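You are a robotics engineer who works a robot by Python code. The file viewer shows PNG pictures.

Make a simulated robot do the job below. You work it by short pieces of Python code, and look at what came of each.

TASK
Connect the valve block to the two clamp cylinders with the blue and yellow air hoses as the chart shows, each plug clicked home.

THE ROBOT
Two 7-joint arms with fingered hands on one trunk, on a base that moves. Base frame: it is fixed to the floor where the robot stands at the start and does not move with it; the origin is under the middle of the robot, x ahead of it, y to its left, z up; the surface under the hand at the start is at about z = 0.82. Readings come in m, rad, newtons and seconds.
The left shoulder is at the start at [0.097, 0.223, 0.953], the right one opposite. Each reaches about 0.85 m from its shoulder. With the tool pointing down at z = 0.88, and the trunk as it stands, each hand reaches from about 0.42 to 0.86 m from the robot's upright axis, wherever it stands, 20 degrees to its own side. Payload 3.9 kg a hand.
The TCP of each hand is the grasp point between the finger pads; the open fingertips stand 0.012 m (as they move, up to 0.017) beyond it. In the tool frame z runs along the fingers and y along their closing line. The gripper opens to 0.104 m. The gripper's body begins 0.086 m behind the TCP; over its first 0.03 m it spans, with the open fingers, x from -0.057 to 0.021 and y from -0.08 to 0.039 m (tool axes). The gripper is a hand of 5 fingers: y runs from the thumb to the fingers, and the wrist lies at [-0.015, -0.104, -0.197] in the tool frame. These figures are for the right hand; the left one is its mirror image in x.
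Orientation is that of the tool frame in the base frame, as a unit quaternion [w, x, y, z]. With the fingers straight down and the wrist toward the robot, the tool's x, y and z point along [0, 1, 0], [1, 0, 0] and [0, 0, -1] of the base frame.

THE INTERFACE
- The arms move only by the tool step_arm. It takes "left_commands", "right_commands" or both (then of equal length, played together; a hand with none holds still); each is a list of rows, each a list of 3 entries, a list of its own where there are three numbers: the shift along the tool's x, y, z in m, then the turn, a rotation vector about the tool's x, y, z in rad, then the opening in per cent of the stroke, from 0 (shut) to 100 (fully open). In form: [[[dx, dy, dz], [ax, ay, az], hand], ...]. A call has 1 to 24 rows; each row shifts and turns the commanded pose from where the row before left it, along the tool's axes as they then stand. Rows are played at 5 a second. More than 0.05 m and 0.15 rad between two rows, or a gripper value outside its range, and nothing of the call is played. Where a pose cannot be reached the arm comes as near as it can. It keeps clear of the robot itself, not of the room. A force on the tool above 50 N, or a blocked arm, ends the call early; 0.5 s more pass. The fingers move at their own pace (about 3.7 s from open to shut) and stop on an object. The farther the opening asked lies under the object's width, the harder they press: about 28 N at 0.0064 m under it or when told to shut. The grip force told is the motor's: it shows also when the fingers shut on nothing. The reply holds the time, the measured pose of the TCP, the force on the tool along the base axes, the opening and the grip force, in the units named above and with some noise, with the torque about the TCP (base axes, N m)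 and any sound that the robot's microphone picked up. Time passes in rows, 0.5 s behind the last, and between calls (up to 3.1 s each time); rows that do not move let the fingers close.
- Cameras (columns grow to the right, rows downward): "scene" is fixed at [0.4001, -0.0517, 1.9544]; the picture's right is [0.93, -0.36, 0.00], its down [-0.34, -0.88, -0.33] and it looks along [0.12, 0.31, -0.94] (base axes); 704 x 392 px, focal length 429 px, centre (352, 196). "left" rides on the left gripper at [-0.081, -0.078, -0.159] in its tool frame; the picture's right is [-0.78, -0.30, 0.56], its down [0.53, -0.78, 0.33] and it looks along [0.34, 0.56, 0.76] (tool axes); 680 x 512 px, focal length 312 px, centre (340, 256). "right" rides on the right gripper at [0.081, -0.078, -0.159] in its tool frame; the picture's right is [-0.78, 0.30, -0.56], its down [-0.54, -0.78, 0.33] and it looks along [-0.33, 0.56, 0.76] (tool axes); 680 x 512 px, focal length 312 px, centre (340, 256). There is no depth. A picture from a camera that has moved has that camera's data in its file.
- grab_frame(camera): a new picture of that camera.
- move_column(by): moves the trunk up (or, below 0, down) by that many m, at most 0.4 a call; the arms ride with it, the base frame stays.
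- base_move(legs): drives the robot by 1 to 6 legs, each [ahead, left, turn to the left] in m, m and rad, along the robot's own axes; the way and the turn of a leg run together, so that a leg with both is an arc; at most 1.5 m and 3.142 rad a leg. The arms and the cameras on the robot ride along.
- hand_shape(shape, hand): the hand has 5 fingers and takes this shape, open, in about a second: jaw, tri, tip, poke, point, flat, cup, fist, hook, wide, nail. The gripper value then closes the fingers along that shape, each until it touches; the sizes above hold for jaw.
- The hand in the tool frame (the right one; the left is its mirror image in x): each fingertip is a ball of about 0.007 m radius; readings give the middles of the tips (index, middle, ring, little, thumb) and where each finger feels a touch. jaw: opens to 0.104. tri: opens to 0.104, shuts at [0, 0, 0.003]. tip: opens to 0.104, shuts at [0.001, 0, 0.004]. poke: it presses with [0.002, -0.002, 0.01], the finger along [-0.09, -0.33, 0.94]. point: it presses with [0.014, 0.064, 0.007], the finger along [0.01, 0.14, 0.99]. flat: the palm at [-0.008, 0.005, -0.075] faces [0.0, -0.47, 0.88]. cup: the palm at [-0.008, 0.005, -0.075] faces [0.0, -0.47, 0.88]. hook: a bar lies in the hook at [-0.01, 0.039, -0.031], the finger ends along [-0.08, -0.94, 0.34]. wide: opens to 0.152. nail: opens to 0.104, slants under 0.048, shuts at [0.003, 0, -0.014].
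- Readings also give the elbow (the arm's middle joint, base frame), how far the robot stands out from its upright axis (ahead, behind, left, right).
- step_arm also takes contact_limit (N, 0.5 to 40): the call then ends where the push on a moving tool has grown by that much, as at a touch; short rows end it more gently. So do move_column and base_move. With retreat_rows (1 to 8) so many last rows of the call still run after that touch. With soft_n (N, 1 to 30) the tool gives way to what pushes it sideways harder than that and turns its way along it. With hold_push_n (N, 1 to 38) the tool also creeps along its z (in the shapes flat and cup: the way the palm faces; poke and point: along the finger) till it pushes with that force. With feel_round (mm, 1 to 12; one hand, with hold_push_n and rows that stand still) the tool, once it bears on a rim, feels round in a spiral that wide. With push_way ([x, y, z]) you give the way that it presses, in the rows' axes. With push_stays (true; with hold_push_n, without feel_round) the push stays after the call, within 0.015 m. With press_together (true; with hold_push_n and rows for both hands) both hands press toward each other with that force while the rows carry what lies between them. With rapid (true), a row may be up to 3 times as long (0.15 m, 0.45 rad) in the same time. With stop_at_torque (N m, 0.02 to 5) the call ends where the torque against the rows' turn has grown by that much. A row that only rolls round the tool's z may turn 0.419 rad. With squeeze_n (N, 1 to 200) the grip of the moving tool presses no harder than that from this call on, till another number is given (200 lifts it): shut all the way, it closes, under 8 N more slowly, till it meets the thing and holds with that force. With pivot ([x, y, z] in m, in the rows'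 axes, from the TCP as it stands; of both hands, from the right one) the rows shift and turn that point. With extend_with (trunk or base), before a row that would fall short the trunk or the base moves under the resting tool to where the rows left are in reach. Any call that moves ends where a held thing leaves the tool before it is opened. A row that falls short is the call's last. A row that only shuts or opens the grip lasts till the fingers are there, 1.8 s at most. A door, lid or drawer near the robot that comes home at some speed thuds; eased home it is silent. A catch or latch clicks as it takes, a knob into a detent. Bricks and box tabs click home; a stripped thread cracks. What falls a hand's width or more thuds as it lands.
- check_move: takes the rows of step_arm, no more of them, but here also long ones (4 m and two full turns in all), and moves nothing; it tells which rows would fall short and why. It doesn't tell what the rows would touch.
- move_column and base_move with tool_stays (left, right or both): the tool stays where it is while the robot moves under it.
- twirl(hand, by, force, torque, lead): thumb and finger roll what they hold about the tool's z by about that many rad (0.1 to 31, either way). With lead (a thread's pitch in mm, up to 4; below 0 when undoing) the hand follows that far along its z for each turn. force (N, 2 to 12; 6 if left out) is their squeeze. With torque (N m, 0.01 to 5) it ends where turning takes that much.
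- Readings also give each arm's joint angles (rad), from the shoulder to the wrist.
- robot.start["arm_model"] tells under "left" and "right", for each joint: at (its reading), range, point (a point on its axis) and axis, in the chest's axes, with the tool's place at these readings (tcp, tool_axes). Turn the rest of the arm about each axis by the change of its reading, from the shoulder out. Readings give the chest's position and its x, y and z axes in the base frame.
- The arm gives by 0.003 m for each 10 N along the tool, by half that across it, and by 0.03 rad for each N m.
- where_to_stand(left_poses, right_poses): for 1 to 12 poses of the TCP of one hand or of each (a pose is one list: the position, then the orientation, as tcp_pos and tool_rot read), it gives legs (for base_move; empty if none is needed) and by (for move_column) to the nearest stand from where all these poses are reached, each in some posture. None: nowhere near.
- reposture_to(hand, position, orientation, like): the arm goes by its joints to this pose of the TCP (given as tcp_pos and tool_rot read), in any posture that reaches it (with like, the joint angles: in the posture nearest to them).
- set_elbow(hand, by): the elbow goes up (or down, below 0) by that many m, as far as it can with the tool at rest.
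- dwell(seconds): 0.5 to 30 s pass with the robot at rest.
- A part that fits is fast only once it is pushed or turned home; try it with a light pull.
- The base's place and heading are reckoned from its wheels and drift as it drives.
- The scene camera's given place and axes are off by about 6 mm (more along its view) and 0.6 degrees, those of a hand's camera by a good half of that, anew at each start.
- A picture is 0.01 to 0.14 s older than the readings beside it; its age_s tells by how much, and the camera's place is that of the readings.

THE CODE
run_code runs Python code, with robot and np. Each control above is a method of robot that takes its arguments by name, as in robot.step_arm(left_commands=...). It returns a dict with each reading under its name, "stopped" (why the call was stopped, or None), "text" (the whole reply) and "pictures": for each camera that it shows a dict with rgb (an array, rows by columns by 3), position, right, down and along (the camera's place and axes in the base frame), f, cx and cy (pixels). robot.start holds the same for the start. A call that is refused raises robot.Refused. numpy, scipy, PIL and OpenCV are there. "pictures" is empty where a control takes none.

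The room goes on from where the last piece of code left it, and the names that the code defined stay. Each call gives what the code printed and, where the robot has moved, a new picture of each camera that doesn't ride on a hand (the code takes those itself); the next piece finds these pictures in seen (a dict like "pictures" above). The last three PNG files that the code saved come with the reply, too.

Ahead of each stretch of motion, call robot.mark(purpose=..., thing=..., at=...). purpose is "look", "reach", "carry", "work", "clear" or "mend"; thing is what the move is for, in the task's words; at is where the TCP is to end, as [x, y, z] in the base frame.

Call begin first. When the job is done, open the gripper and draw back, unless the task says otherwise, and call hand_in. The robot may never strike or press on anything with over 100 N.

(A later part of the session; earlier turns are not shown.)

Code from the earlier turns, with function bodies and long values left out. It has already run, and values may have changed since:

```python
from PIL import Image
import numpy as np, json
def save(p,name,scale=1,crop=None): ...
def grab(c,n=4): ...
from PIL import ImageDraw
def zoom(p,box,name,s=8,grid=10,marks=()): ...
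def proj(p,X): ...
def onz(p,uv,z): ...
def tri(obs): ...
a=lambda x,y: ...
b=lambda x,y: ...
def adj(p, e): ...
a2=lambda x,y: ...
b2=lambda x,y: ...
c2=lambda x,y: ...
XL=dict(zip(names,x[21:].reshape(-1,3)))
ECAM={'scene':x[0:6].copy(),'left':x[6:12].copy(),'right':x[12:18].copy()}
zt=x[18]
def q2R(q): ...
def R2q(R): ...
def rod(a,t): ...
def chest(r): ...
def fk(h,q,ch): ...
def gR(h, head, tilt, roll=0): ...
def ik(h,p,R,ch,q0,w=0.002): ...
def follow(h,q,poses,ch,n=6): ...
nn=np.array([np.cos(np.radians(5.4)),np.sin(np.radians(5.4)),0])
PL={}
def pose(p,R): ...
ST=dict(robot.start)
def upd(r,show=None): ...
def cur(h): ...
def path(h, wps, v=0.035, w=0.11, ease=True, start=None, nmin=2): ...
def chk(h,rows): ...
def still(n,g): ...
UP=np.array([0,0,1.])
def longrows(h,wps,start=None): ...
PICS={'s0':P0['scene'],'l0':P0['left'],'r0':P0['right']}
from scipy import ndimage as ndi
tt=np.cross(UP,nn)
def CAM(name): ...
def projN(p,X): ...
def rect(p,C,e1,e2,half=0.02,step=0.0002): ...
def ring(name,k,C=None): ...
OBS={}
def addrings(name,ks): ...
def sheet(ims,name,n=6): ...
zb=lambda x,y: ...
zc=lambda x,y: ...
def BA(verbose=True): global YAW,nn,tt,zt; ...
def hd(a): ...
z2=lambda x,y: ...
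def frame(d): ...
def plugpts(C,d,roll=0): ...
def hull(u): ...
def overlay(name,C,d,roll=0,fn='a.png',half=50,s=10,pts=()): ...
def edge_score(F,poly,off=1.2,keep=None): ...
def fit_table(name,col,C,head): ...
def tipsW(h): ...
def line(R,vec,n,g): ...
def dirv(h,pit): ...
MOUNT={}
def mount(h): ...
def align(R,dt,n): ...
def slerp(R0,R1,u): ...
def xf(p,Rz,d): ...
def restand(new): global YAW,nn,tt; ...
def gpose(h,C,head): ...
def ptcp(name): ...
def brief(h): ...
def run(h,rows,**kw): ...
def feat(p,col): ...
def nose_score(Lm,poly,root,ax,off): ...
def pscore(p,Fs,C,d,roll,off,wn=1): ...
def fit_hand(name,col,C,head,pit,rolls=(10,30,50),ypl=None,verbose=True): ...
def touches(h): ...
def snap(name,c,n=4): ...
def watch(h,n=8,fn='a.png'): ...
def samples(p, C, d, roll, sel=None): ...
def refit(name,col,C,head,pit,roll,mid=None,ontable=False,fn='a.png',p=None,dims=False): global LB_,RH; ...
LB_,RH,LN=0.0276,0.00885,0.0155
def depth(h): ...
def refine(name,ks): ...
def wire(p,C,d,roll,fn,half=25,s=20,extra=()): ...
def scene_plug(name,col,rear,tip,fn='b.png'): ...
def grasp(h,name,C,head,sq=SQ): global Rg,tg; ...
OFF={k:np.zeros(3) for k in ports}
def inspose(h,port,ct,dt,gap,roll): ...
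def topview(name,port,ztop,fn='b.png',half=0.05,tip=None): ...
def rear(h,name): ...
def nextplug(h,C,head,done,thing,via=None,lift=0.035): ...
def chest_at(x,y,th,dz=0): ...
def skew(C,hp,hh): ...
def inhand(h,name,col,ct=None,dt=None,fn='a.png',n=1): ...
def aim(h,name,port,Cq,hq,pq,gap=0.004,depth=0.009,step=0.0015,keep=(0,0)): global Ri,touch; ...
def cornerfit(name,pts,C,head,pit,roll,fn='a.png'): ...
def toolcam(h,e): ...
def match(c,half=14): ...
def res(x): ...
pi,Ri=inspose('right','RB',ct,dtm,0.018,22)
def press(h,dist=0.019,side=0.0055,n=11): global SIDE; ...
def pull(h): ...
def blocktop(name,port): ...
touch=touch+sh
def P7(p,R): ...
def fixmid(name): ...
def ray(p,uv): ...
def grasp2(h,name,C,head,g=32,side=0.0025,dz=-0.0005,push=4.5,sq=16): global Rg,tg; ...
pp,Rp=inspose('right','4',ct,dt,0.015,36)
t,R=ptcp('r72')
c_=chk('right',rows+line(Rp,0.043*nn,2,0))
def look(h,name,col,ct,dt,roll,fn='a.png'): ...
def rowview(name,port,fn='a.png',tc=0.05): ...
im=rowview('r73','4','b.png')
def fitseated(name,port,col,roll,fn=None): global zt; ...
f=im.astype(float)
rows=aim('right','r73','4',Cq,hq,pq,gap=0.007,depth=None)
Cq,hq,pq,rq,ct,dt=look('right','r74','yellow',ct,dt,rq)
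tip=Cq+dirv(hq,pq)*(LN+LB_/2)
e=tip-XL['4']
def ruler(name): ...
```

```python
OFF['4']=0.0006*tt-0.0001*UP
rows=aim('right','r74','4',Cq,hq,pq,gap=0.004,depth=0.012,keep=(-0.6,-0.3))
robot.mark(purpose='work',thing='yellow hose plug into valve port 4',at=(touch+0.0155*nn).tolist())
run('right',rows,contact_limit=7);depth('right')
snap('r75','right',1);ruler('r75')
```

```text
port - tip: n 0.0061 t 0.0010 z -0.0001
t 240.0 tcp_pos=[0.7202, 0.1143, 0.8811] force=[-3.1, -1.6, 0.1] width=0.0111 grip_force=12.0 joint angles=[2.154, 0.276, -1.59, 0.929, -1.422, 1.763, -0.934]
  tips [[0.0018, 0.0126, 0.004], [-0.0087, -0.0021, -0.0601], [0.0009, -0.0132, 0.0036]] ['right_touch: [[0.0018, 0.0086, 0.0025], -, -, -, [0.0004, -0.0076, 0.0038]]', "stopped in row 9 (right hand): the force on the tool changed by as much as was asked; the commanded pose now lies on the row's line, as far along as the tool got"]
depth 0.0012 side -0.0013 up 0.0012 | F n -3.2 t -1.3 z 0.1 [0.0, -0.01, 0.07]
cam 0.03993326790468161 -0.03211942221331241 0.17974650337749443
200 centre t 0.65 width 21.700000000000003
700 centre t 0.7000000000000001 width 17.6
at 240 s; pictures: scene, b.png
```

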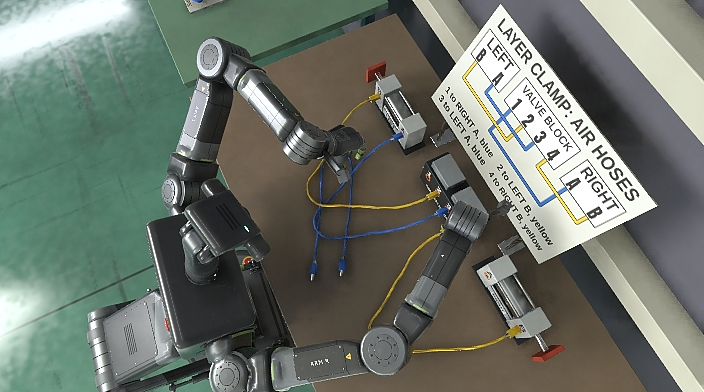

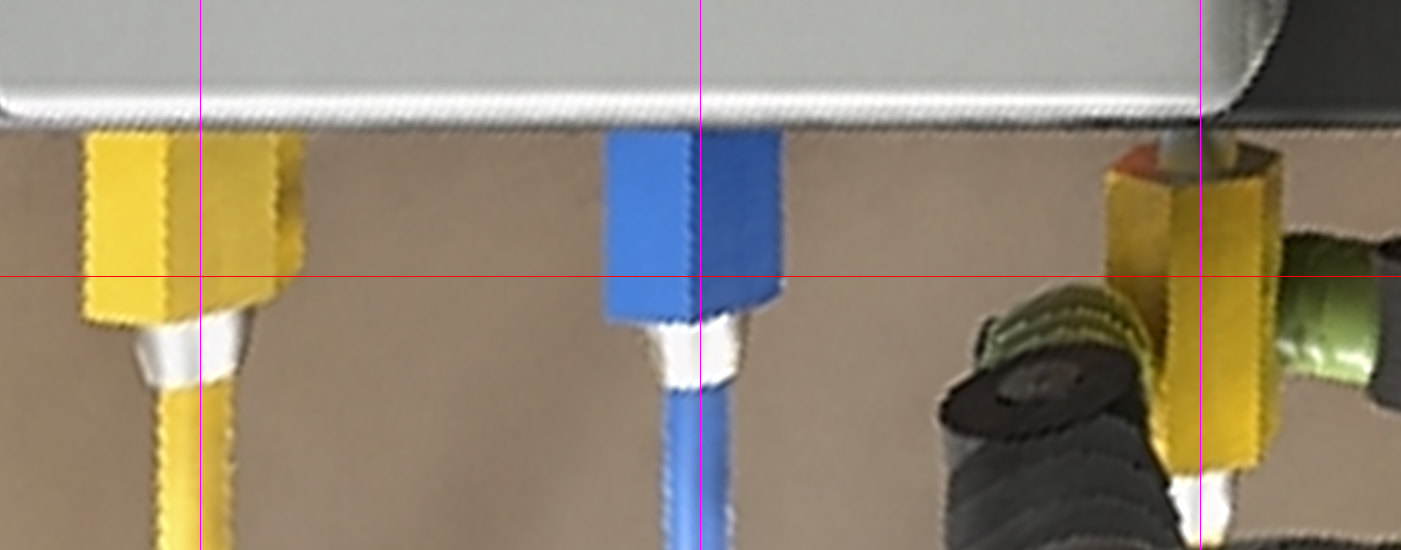

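```python
for n_,port in [('l21','LA'),('l22','LA'),('l23','LA'),('l24','LA'),('l32','LB'),('l33','LB'),('l34','LB'),('l37','LB'),('l38','LB'),('l39','LB'),('l40','LB'),('r52','RB'),('r53','RB'),('r55','RB'),('r57','RB')]:
    try:
        blocktop(n_,port);t,R=ptcp(n_);m=t+R@PICS[n_]['mid'];e=m-XL[port];print('     mid rel port n %.1f t %.1f z %.1f'%(e@nn*1e3,e@tt*1e3,e[2]*1e3),'cam t %.0f'%((CAM(n_)['position']-XL[port])@tt*1e3))
    except Exception as e: print(n_,e)
print(ECAM,MOUNT)
```

```text
l21 centre n -2.1 depth 59.2 | centre t 0.2 width 47.5 cam h 0.14217030622094728
     mid rel port n -45.4 t 1.9 z 0.5 cam t -23
l22 centre n -1.1 depth 58.8 | centre t -0.7 width 48.7 cam h 0.14102104026535411
     mid rel port n -40.7 t 1.0 z 1.3 cam t -40
l23 centre n -0.8 depth 58.1 | centre t -1.2 width 48.9 cam h 0.14054036186283636
     mid rel port n -24.6 t -1.4 z 0.1 cam t -41
l24 centre n 2.9 depth 60.5 | centre t -2.9 width 53.3 cam h 0.13872683300273658
     mid rel port n -15.4 t 0.8 z -0.3 cam t -39
l32 centre n -0.7 depth 59.2 | centre t 0.5 width 48.6 cam h 0.14147574556067466
     mid rel port n -49.8 t 0.1 z 1.8 cam t -51
l33 centre n 0.2 depth 59.8 | centre t -0.0 width 48.8 cam h 0.14376039208410052
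     mid rel port n -40.4 t 2.7 z -2.2 cam t -68
l34 centre n -1.4 depth 58.6 | centre t -0.1 width 48.1 cam h 0.13409075657421876
     mid rel port n -40.7 t 0.6 z -0.9 cam t -58
l37 centre n 0.3 depth 62.3 | centre t 0.6 width 47.9 cam h 0.12584205436055085
     mid rel port n -40.9 t 1.0 z -0.5 cam t -34
l38 centre n -3.6 depth 68.3 | centre t -0.0 width 48.4 cam h 0.1271256725759421
     mid rel port n -37.9 t -2.0 z 0.8 cam t -50
l39 centre n -2.1 depth 56.9 | centre t 2.3 width 55.6 cam h 0.12722236259638742
     mid rel port n -24.1 t 0.9 z 0.9 cam t -48
l40 centre n -4.2 depth 66.5 | centre t -1.6 width 49.2 cam h 0.1426582854163686
     mid rel port n -24.0 t -0.8 z -0.6 cam t -55
r52 centre n -0.8 depth 59.2 | centre t 0.2 width 47.3 cam h 0.14435170963898625
     mid rel port n -52.7 t -3.5 z -2.0 cam t 12
r53 centre n -0.1 depth 58.9 | centre t -0.6 width 47.3 cam h 0.145363579671412
     mid rel port n -33.9 t -0.9 z -0.9 cam t 14
r55 centre n -0.5 depth 59.2 | centre t -0.3 width 47.3 cam h 0.145060972367692
     mid rel port n -24.9 t -3.2 z -1.3 cam t 11
r57 centre n -0.9 depth 59.5 | centre t -2.1 width 47.6 cam h 0.1457545203290137
     mid rel port n -17.0 t -3.5 z -0.7 cam t 10
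{'scene': array([-0.0013,  0.0013,  0.0027, -0.0001, -0.0027, -0.0019]), 'left': array([ 0.0017,  0.0002, -0.0025,  0.001 , -0.0056,  0.0036]), 'right': array([ 0.0002,  0.0037, -0.0017,  0.0054, -0.0041, -0.0019])} {'left': (array([-0.0811, -0.0787, -0.1596]), array([[-0.7764,  0.5346,  0.3338],
       [-0.2959, -0.7768,  0.5558],
       [ 0.5564,  0.3328,  0.7614]])), 'right': (array([ 0.0811, -0.0787, -0.1596]), array([[-0.7764, -0.5346, -0.3338],
       [ 0.2959, -0.7768,  0.5558],
       [-0.5564,  0.3328,  0.7614]]))}
at 240 s; pictures: none, as the robot has not moved
```

```python
run('right',line(Ri,0.0013*nn,1,0)+still(4,0));depth('right');F=np.array(ST['right_mean force']);print(F@nn,F@tt,F[2])
Cq,hq,pq,rq,ct,dt=look('right','r76','yellow',ct,dt,rq);ruler('r76')
tip=Cq+dirv(hq,pq)*(LN+LB_/2);e=tip-XL['4'];print('tip',e@nn,e@tt,e[2])
p=snap('l76','left',4);u=proj(CAM('l76'),XL['4']);zoom(p,(620,5,680,85),'c.png',12)
```

```text
t 241.1 tcp_pos=[0.7203, 0.1145, 0.8811] force=[-3.6, -0.6, -0.5] width=0.0111 grip_force=12.1 joint angles=[2.152, 0.274, -1.59, 0.927, -1.422, 1.763, -0.935]
  tips [[0.0018, 0.0126, 0.004], [-0.0087, -0.0021, -0.0601], [0.0009, -0.0132, 0.0036]] ['right_mean force: [-3.47, -0.83, 0.04]', 'right_touch: [[0.0021, 0.0087, 0.0035], -, -, -, [0.0008, -0.0079, 0.0033]]']
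depth 0.0013 side -0.0011 up 0.0012 | F n -3.6 t -0.3 z -0.5 [0.02, -0.02, 0.0]
-3.5322522927330398 -0.5029848312645097 0.04
r76 C [0.7234 0.1179 0.8787] head,pit,roll [ 3.3 -1.7 24.2] sd [0.4 1. ] n 92 cost 20.1 tool [ 0.0042 -0.001   0.0018] [0.9985 0.0133 0.0524] [27.6777  8.8334]
r76 C [0.7234 0.118  0.8787] head,pit,roll [ 2.7 -1.2 23.3] sd [0.4 1. ] n 74 cost 14.8 tool [ 0.0041 -0.001   0.0018] [0.9991 0.0164 0.0395] [27.8212  8.7395]
cam 0.03995254925630612 -0.03192028941892068 0.17974688282534468
200 centre t 0.5 width 21.6
700 centre t 0.65 width 17.5
tip -0.0007409143002034581 -0.0003738101868676407 -0.0010041660154679333
at 241 s; pictures: scene, a.png, b.png, c.png
```

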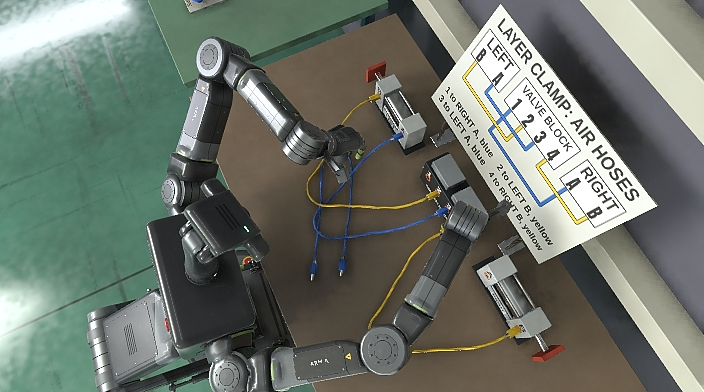

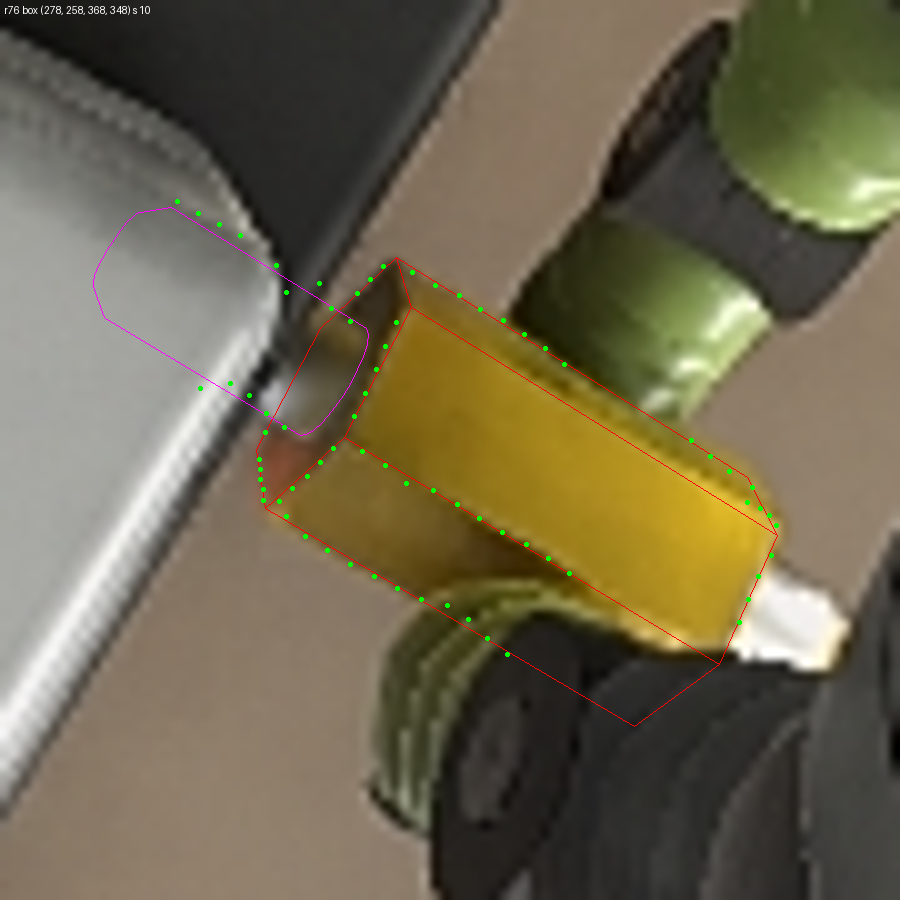

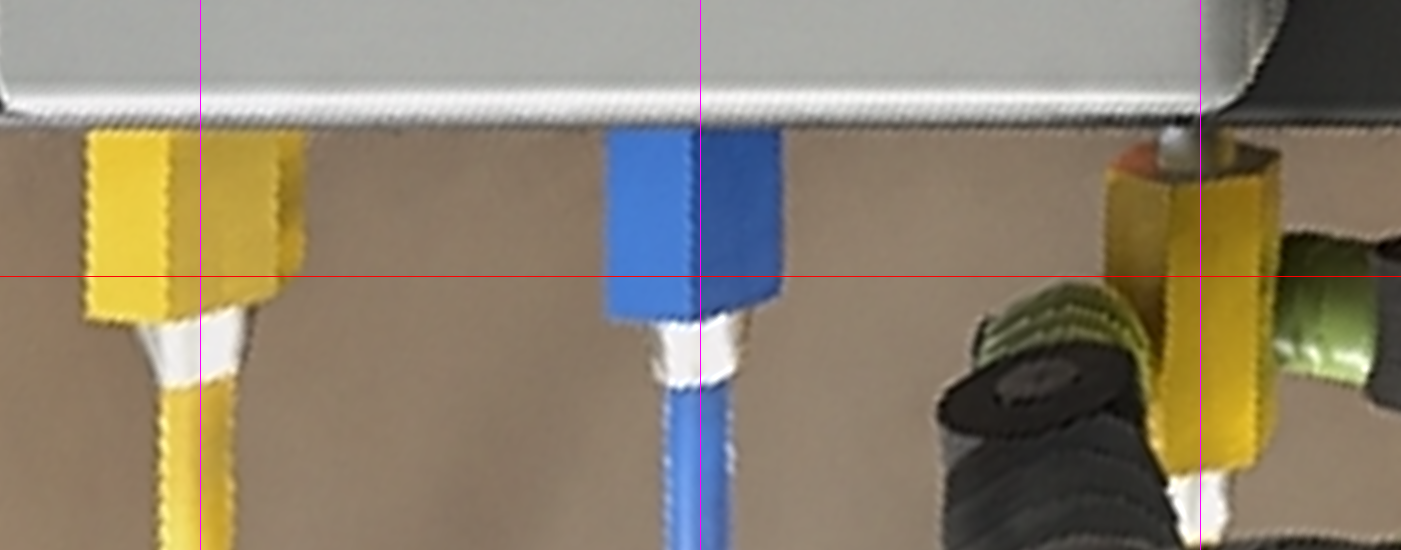

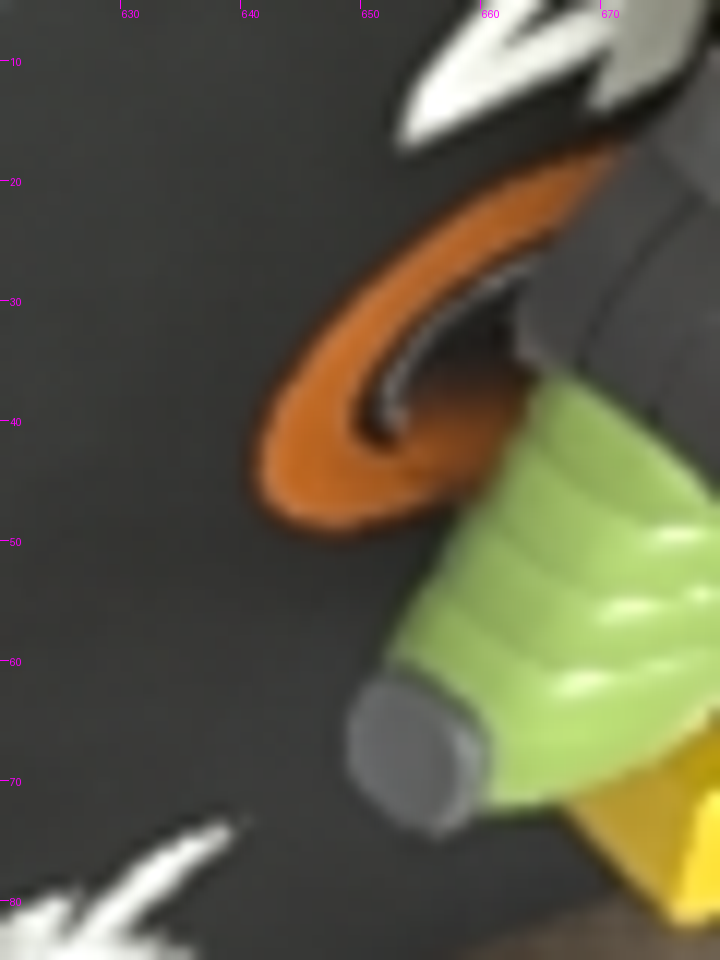

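```python
ims=[]
for n_ in ['l70','l76']:
    c=CAM(n_);o,d=ray(c,OBS[('l59','4')]);P=o+d*((XL['4']-o)@nn)/(d@nn)
    im,U,V=rect(c,P,-tt,-UP,0.015,0.00005);im=Image.fromarray(np.clip((im/255.)**0.6*255,0,255).astype(np.uint8));dr=ImageDraw.Draw(im)
    dr.line([(300,0),(300,600)],fill=(255,0,255));dr.line([(0,300),(600,300)],fill=(255,0,255))
    for k in range(-14,15,2): dr.line([(295,300+k*20),(305,300+k*20)],fill=(255,0,255));dr.line([(300+k*20,295),(300+k*20,305)],fill=(255,0,255))
    ims.append(np.array(im));print(d@nn,d@tt,d[2])
sheet(ims,'a.png',2)
```

```text
0.6289169416221688 -0.42464343362303103 -0.6512614181889329
0.6291082736011303 -0.42482019019617495 -0.6509612784861257
at 241 s; pictures: a.png
```

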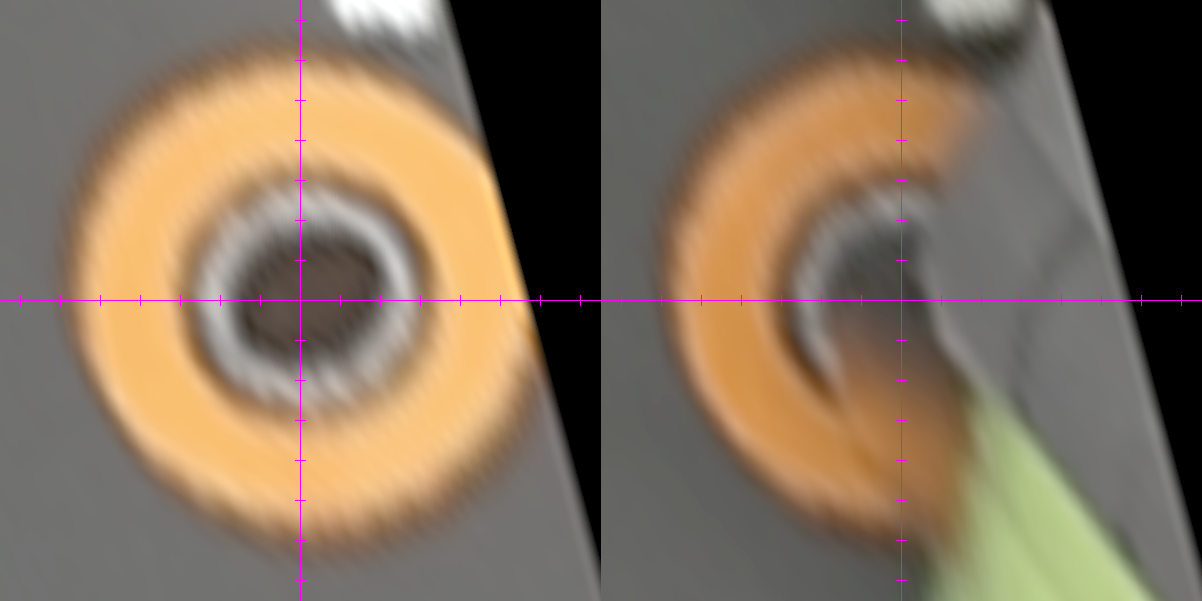

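```python
sh=0.0024*UP
touch=touch+sh
rows=line(Ri,-0.0035*nn+0.3*sh,2,0)+line(Ri,0.7*sh,1,0)+line(Ri,0.015*nn,10,0)
r=run('right',rows,contact_limit=8);depth('right')
snap('r77','right',1);ruler('r77')
```

```text
t 244.0 tcp_pos=[0.7296, 0.1156, 0.8836] force=[-5.4, -0.8, -0.8] width=0.0111 grip_force=12.4 joint angles=[2.152, 0.234, -1.593, 0.838, -1.429, 1.768, -0.986]
  tips [[0.0025, 0.0125, 0.0041], [-0.0087, -0.0021, -0.0601], [0.0009, -0.0132, 0.0036]] ['right_touch: [[0.002, 0.0076, 0.0027], -, -, -, [0.0002, -0.0074, 0.0045]]']
depth 0.0106 side -0.0009 up 0.0013 | F n -5.5 t -0.3 z -0.8 [0.01, 0.03, 0.01]
cam 0.05033599763967371 -0.033693929734595694 0.1815472137436157
200 centre t -1.1500000000000001 width 21.5
700 centre t -0.9500000000000001 width 17.5
at 244 s; pictures: scene, b.png
```

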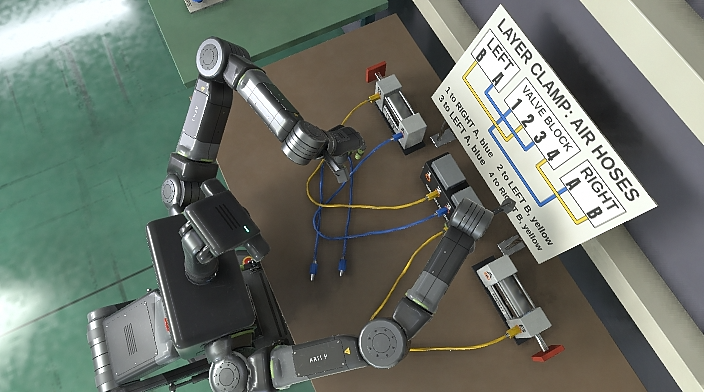

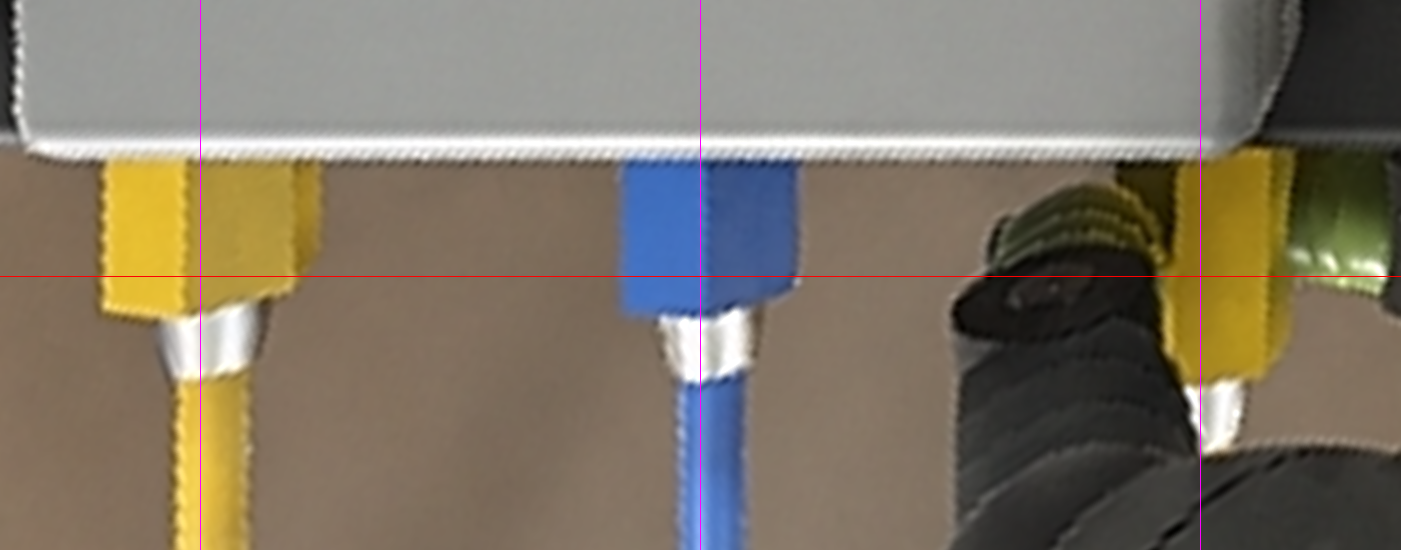

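```python
ok=press('right');print(ok)
snap('r78','right',1);im=rowview('r78','4','a.png')
if ok:
    robot.mark(purpose='work',thing='light pull on the plug in valve port 4',at=(cur('right')[0]-0.012*nn).tolist())
    print(pull('right'));snap('r79','right',1);ruler('r79')
```

```text
t 246.8 tcp_pos=[0.7447, 0.1207, 0.8848] force=[-23.2, -5.2, -6.8] width=0.009 grip_force=27.9 joint angles=[2.143, 0.117, -1.604, 0.604, -1.443, 1.789, -1.101]
  tips [[-0.0006, 0.0153, 0.0051], [-0.0087, -0.0021, -0.0601], [-0.0077, -0.0078, -0.0001]] ['right_touch: [[-0.0001, 0.012, 0.004], -, -, -, [-0.0082, -0.0041, 0.0025]]', 'heard: snap']
depth 0.0261 side 0.0028 up 0.0025 | F n -23.6 t -3.0 z -6.8 [-0.07, 0.2, -0.22]
True
cam 0.0692238019624632 -0.029823452810743743 0.1814616751699546
t 248.6 tcp_pos=[0.7373, 0.1167, 0.8841] force=[5.6, 0.2, -2.1] width=0.0099 grip_force=17.8 joint angles=[2.15, 0.211, -1.593, 0.791, -1.438, 1.763, -1.005]
  tips [[0.0049, 0.0128, 0.0046], [-0.0087, -0.0021, -0.0601], [-0.0033, -0.0108, 0.0017]] ['right_mean force: [7.31, 0.19, -0.78]', 'right_touch: [[0.0049, 0.0089, 0.0036], -, -, -, [-0.0025, -0.0054, 0.0024]]']
depth 0.0184 side -0.0005 up 0.0018 | F n 5.6 t -0.3 z -2.1 [0.02, 0.04, -0.09]
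True
cam 0.057655582446011634 -0.03276316091178913 0.18173703118226403
200 centre t 0.55 width 21.700000000000003
700 centre t 0.6000000000000001 width 17.6
at 249 s; pictures: scene, a.png, b.png
```

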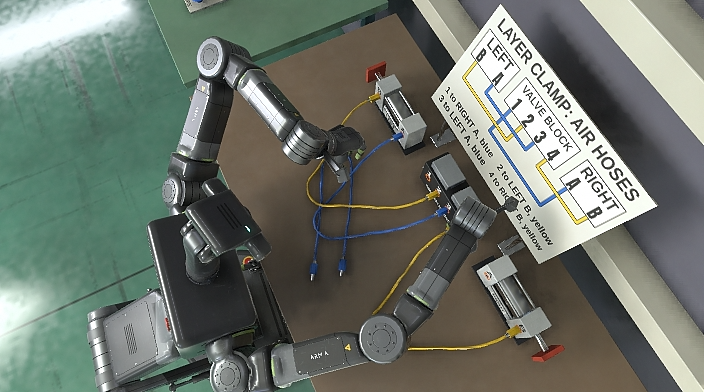

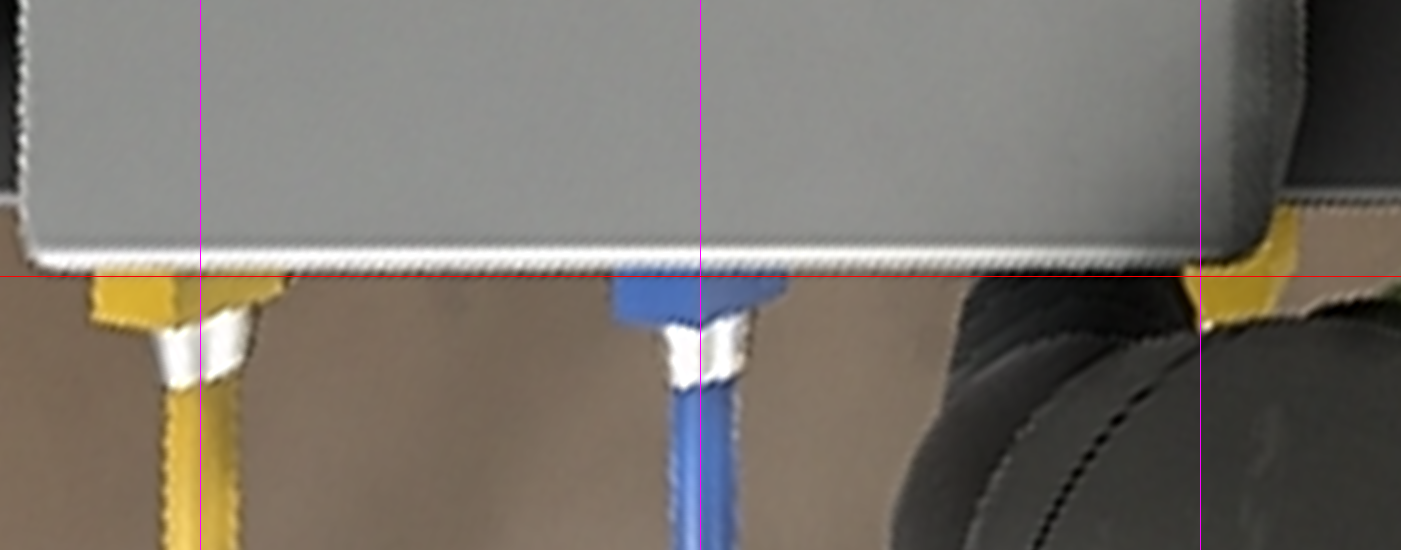

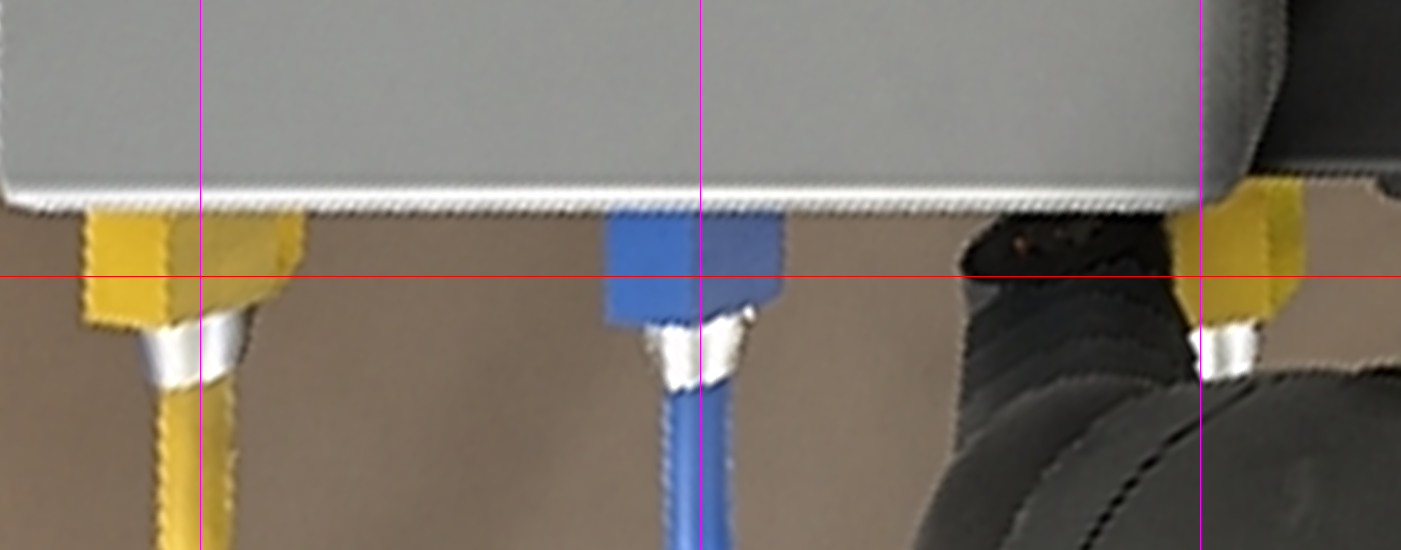

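```python
p=snap('s80','scene',6);zoom(p,(290,150,400,300),'c.png',6)
Ca,ha=scene_plug('s80','blue',(343.3,257),(340.2,276.5),'a.png');Cb,hb=scene_plug('s80','blue',(314.5,260),(311.3,281),'b.png');print(PL['B2a'],PL['B2b'])
qR=np.array(ST['right_joint angles']);qL=np.array(ST['left_joint angles']);ch=chest_at(0.0454,0.2046,0.7)
def camfrom(h,p,R):
    m=MOUNT[h];A=R@m[1];return dict(position=p+R@m[0],right=A[:,0],down=A[:,1],along=A[:,2],f=312,cx=340,cy=256)
for pk,hh,tl,rl in [((0.64,-0.03,0.97),80,45,0),((0.64,-0.03,0.97),70,50,0),((0.64,-0.03,0.97),60,55,10),((0.64,-0.03,0.97),85,35,0),((0.64,-0.03,0.97),50,50,25)]:
    R_=gR('right',hh,tl,rl);c=camfrom('right',np.array(pk),R_);print(hh,tl,rl,c['position'],'1',proj(c,XL['1']),'RA',proj(c,XL['RA']+[-0.012,0.2,0]))
    follow('right',qR,[('park',pk,R_)],ch)
```

```text
plug [0.4432 0.1412 0.8285] -120.46317946211232 by hand [0.4417 0.1405 0.8285] -119.78315154522421 to face 0.3066814812251097
plug [0.3692 0.159  0.8285] -119.39098257936544 by hand [0.3678 0.1587 0.8285] -118.19250915534506 to face 0.3787362271325909
(array([0.4446, 0.1402, 0.8285]), np.float64(-117.51480026781546)) (array([0.37  , 0.1576, 0.8285]), np.float64(-116.26278640193608))
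80 45 0 [ 0.5528 -0.071   1.1402] 1 [120.915  264.9167] RA [193.7293 255.2225]
park [ 1.84  1.19 -1.05  1.83 -1.55  1.07 -2.01] err 0.0000 0.000 elb [ 0.29 -0.31  0.96] wr [ 0.51 -0.16  1.1 ]
70 50 0 [ 0.542  -0.0689  1.1347] 1 [108.8415 315.665 ] RA [182.8073 291.7252]
park [ 1.81  1.24 -1.06  1.95 -1.73  1.01 -1.7 ] err 0.0000 0.000 elb [ 0.27 -0.32  0.96] wr [ 0.49 -0.15  1.09]
60 55 10 [ 0.5545 -0.0778  1.1392] 1 [119.2687 360.5293] RA [184.193  319.2798]
park [ 1.85  1.23 -1.08  1.98 -1.78  1.08 -1.38] err 0.0000 0.000 elb [ 0.28 -0.32  0.96] wr [ 0.48 -0.13  1.09]
85 35 0 [ 0.5594 -0.0481  1.1472] 1 [ 99.9296 217.2108] RA [181.9868 220.7255]
park [ 1.96  1.11 -1.14  1.75 -1.54  1.21 -2.15] err 0.0000 0.000 elb [ 0.31 -0.3   0.98] wr [ 0.53 -0.15  1.12]
50 50 25 [ 0.5936 -0.0826  1.1525] 1 [113.5446 379.7104] RA [168.9759 325.8673]
park [ 2.02  1.14 -1.21  1.88 -1.65  1.31 -1.19] err 0.0000 0.000 elb [ 0.3  -0.31  0.98] wr [ 0.5  -0.12  1.12]
at 249 s; pictures: c.png, a.png, b.png
```

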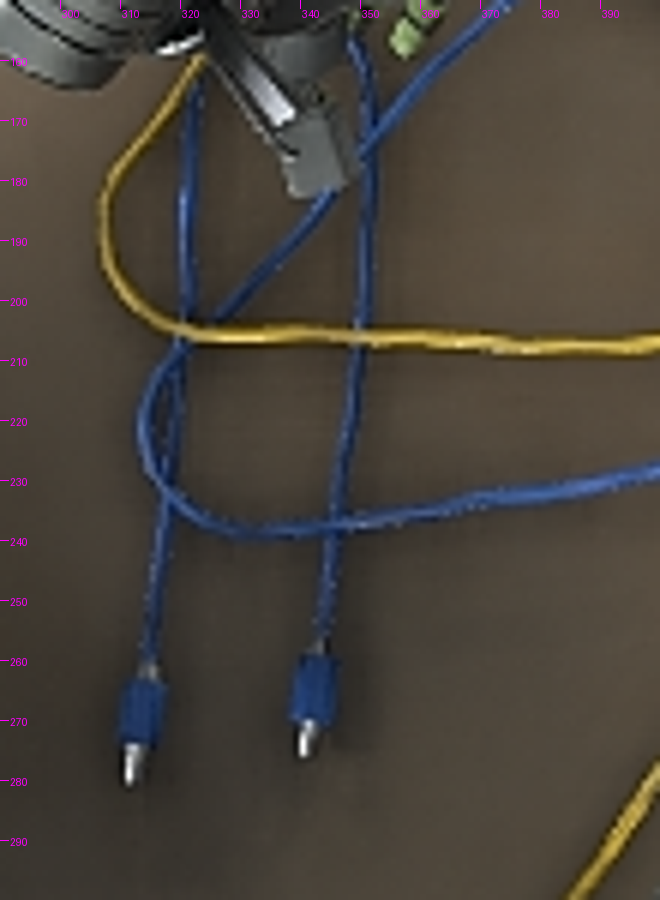

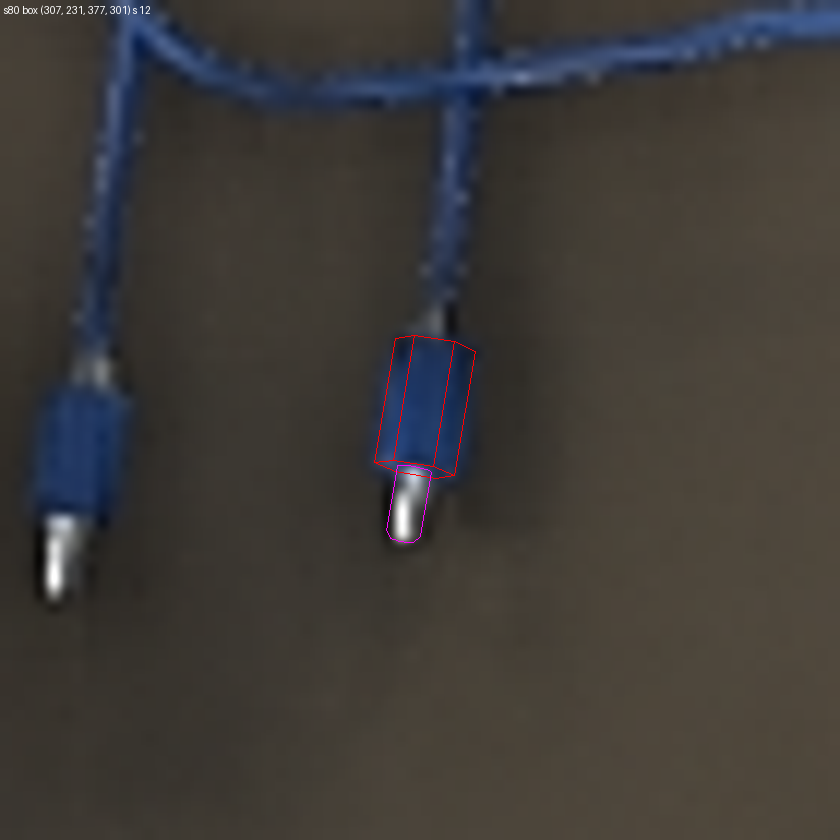

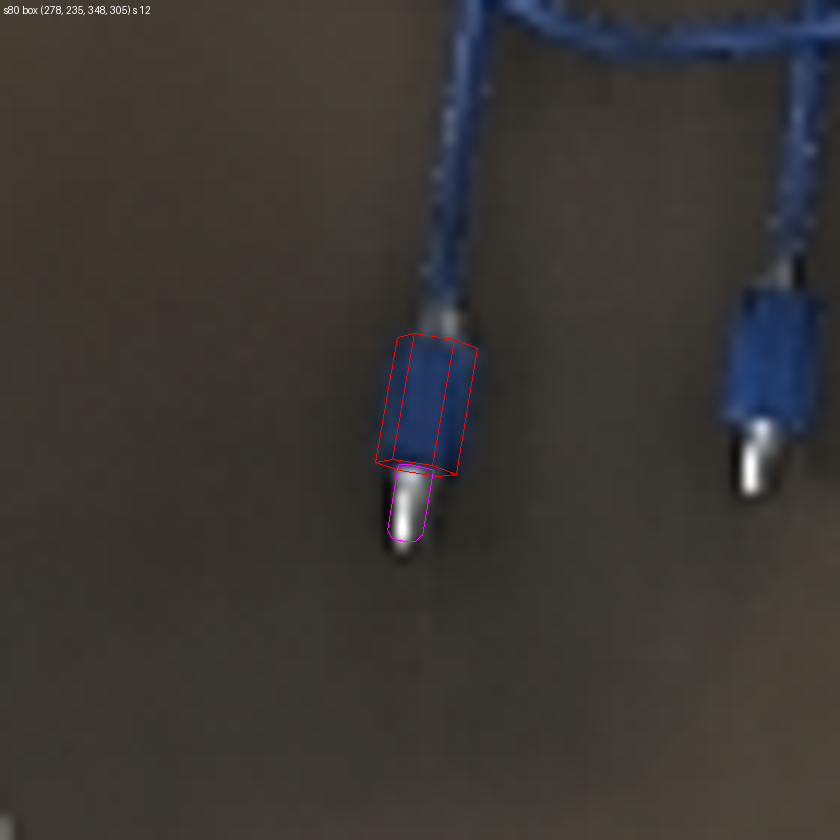

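```python
p0,R0=cur('right');back=p0-0.022*nn-0.04*R0[:,2];pk=np.array([0.635,-0.045,0.975]);Rk=gR('right',70,42,8)
rows=path('right',[(back,R0,34),(pk,Rk,34)],v=0.025,w=0.095)
c_=chk('right',rows);print(len(rows),c_[:100])
Ca=np.array([0.444,0.1405,zt+.008]);ha=-118.5;tg,Rg=gpose('left',Ca,ha)
if c_.startswith('every'):
    robot.mark(purpose='clear',thing='yellow hose plug in valve port 4',at=pk.tolist());run('right',still(1,28));run('right',rows)
    p0,R0=cur('left');pre=tg+0.024*UP
    rows=path('left',[(0.25*p0+0.75*pre+0.025*UP,slerp(R0,Rg,0.85),32),(pre,Rg,32)],v=0.025,w=0.09)
    c_=chk('left',rows+line(Rg,-0.025*UP,1,32));print(len(rows),c_[:600])
    if c_.startswith('every'):
        robot.mark(purpose='reach',thing='first plug of the second blue hose',at=tg.tolist());run('left',rows)
        p=snap('l81','left',3);save(p,'b.png',1.4)
        C2,h2,p2,r2=refit('l81','blue',*fit_table('l81','blue',Ca,ha),0,0,ontable=1)
    p=snap('r81','right',4);save(p,'c.png',1.5)
```

```text
17 every row is in reach
right fingertips at the last pose, as now bent (base frame): [[0.649, -0.044, 
t 250.9 tcp_pos=[0.7384, 0.117, 0.8815] force=[-0.1, 0.7, -0.1] width=0.0281 grip_force=0.0 joint angles=[2.147, 0.204, -1.595, 0.773, -1.44, 1.765, -1.014]
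  tips [[-0.0001, 0.0225, 0.0037], [-0.0092, -0.004, -0.0479], [-0.0001, -0.0216, 0.0025]] ['right_mean force: [0.87, 0.03, -0.04]']
t 255.6 tcp_pos=[0.634, -0.0469, 0.9768] force=[-0.8, -1.7, -0.3] width=0.0324 grip_force=0.1 joint angles=[2.129, 1.183, -1.319, 1.819, -1.539, 1.192, -1.794]
  tips [[0.0003, 0.0235, 0.0039], [-0.0094, -0.0044, -0.0472], [0.0004, -0.0251, 0.0033]] []
13 every row is in reach
left fingertips at the last pose, as now bent (base frame): [[0.471, 0.134, 0.826], [0.451, 0.158, 0.877], [0.456, 0.174, 0.884], [0.461, 0.185, 0.89], [0.426, 0.158, 0.827]]
t 259.4 tcp_pos=[0.448, 0.1473, 0.8548] force=[0.5, 0.5, 0.0] width=0.0343 grip_force=0.1 joint angles=[2.353, 0.34, -1.634, 2.218, 1.332, -1.218, 1.522]
  tips [[-0.0002, 0.0242, 0.0038], [0.0085, -0.0045, -0.0471], [-0.0001, -0.0248, 0.0029]] []
l81 C [0.443  0.1408 0.8285] head,pit,roll [-117.1   -0.1    0. ] sd [0.5 0.3] n 73 cost 22.1 tool [-0.0058 -0.0009  0.0271] [-0.9973  0.024   0.0687]
at 259 s; pictures: scene, b.png, a.png, c.png
```

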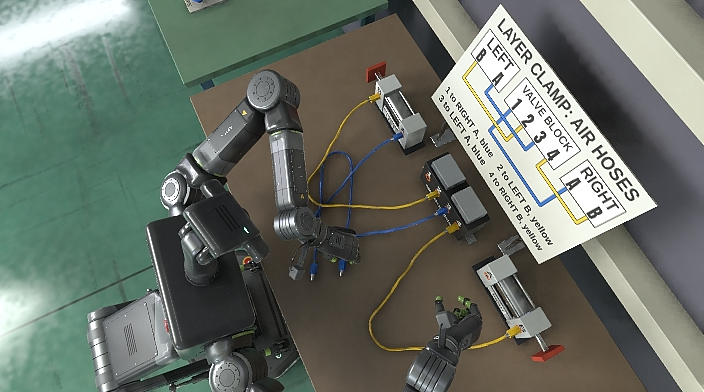

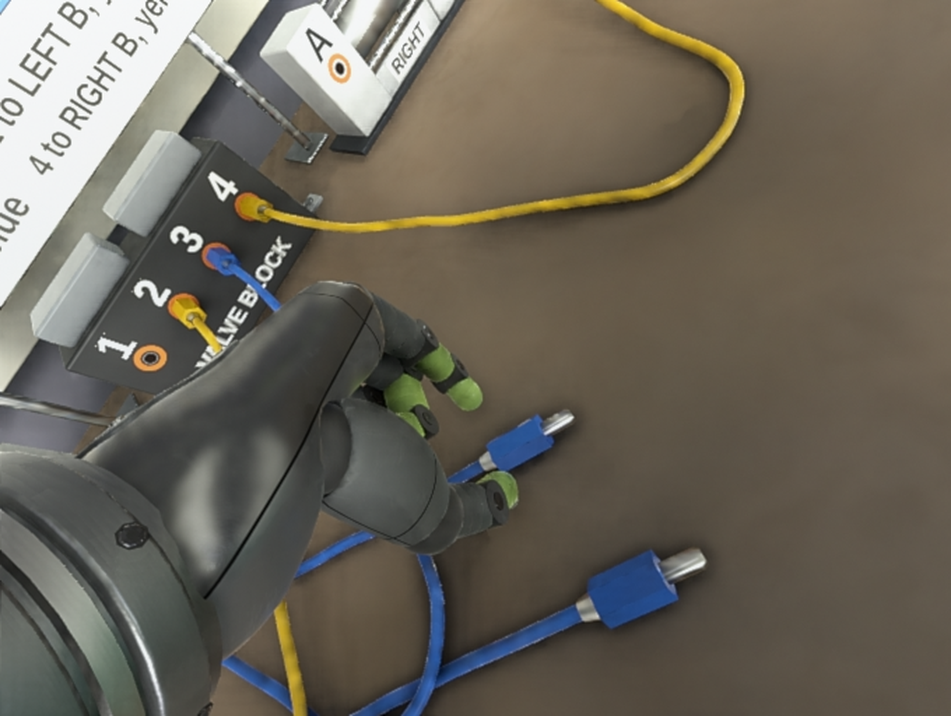

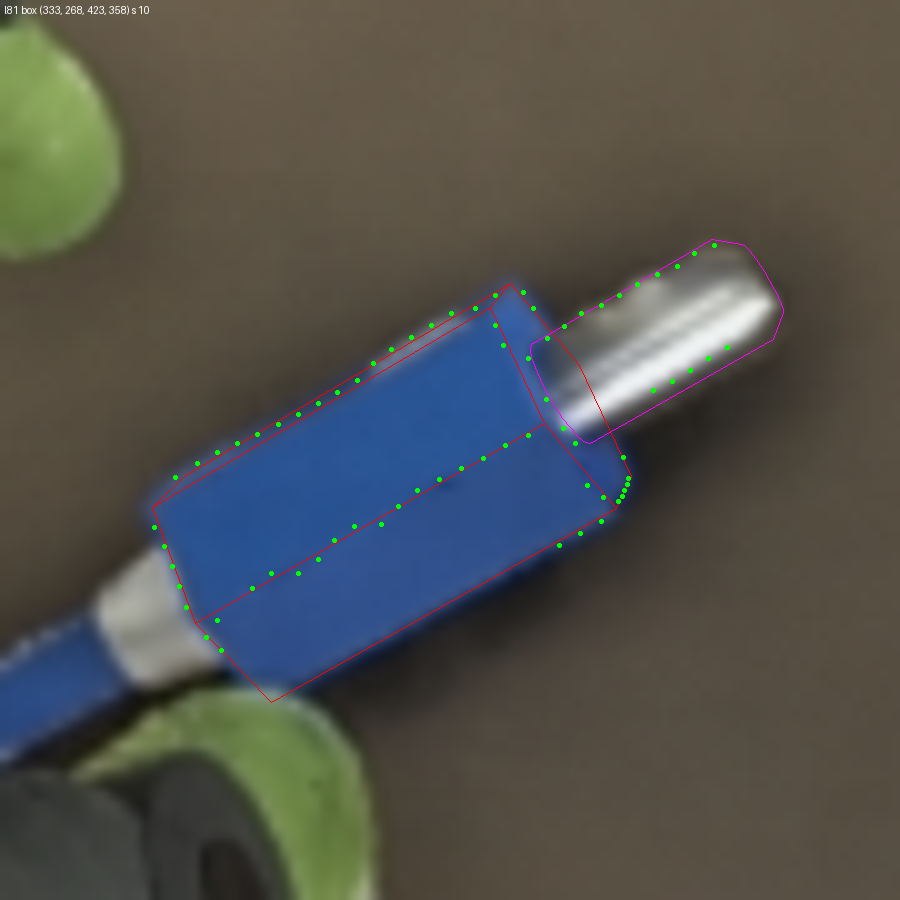

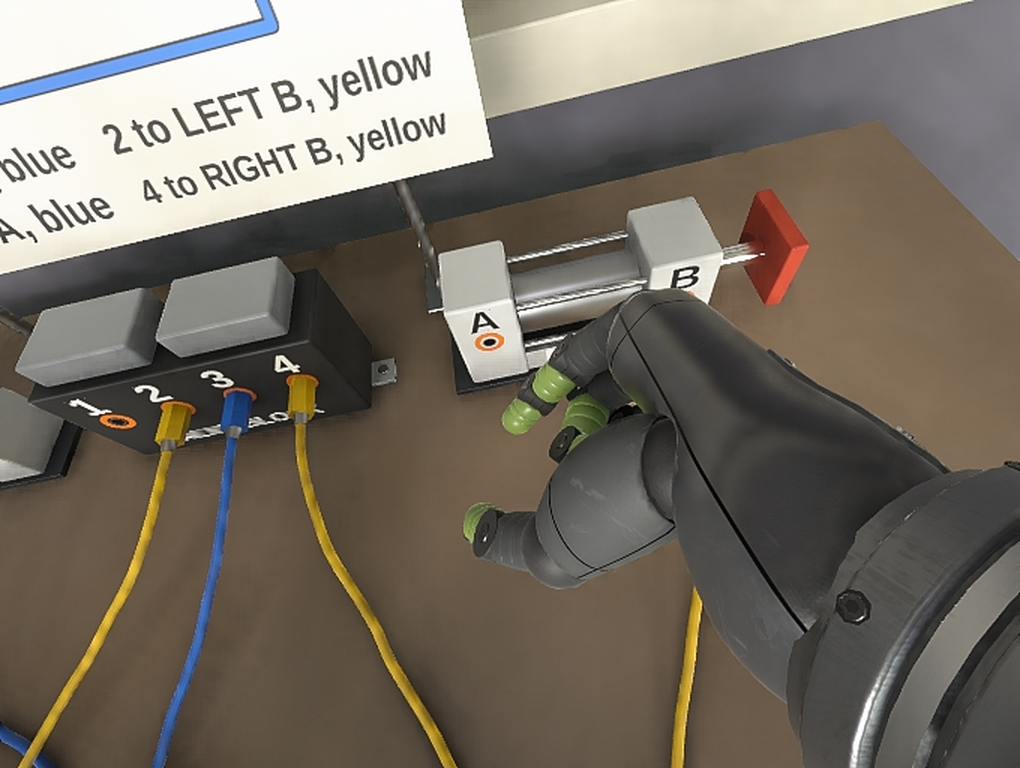

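```python
addrings('l81',['1','RA']);addrings('r81',['1','RA'])
def onface(name,port):
    o,d=ray(CAM(name),OBS[(name,port)]);e=o+d*((XL[port]-o)@nn)/(d@nn)-XL[port];print(name,port,'t %.1f z %.1f'%(e@tt*1e3,e[2]*1e3),'dir',round(d@tt/(d@nn),2),round(d[2]/(d@nn),2))
for a_ in [('l59','1'),('l81','1'),('r81','1'),('l59','4'),('l81','RA'),('r81','RA')]: onface(*a_)
grasp2('left','l81',C2,h2,side=0.001,dz=0.0008)
p=snap('l82','left',2);zoom(p,(290,250,410,360),'a.png',8);print(ptcp('l82')[0],tg)
```

```text
l81 1 [107.6689 256.2337] pred diff [0.572  0.5603]
l81 RA [242.8893  49.2813] pred diff [-0.3905  1.0145]
r81 1 [ 78.7866 281.1309] pred diff [ 2.7182 -0.1159]
r81 RA [326.4095 228.1037] pred diff [ 1.707  -0.2056]
l59 1 t 1.6 z 1.1 dir -0.05 -1.04
l81 1 t 0.4 z -0.8 dir 0.27 -0.35
r81 1 t -2.6 z -0.9 dir 1.58 -1.35
l59 4 t 2.4 z 1.2 dir -0.67 -1.03
l81 RA t 1.3 z -0.3 dir -0.45 -0.35
r81 RA t -1.9 z -0.3 dir 0.14 -1.35
t 260.9 tcp_pos=[0.4486, 0.1424, 0.8322] force=[-0.1, -0.1, -0.1] width=0.0343 grip_force=0.2 joint angles=[2.313, 0.304, -1.67, 2.218, 1.267, -1.223, 1.587]
  tips [[-0.0002, 0.0242, 0.0038], [0.0085, -0.0045, -0.0471], [-0.0001, -0.0248, 0.0029]] []
t 263.9 tcp_pos=[0.4478, 0.1412, 0.8312] force=[-1.1, 1.3, 5.1] width=0.0155 grip_force=16.1 joint angles=[2.307, 0.302, -1.672, 2.222, 1.257, -1.225, 1.593]
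  tips [[-0.0037, 0.0111, 0.0031], [0.0079, -0.0033, -0.056], [0.0003, -0.0151, 0.0019]] ['left_mean force: [0.46, 0.03, 4.09]', 'left_touch: [[-0.0043, 0.0072, 0.0019], -, -, -, [-0.0007, -0.0123, 0.0052]]']
[0.4488 0.1419 0.83  ] [0.4473 0.1438 0.8323]
at 264 s; pictures: scene, a.png
```

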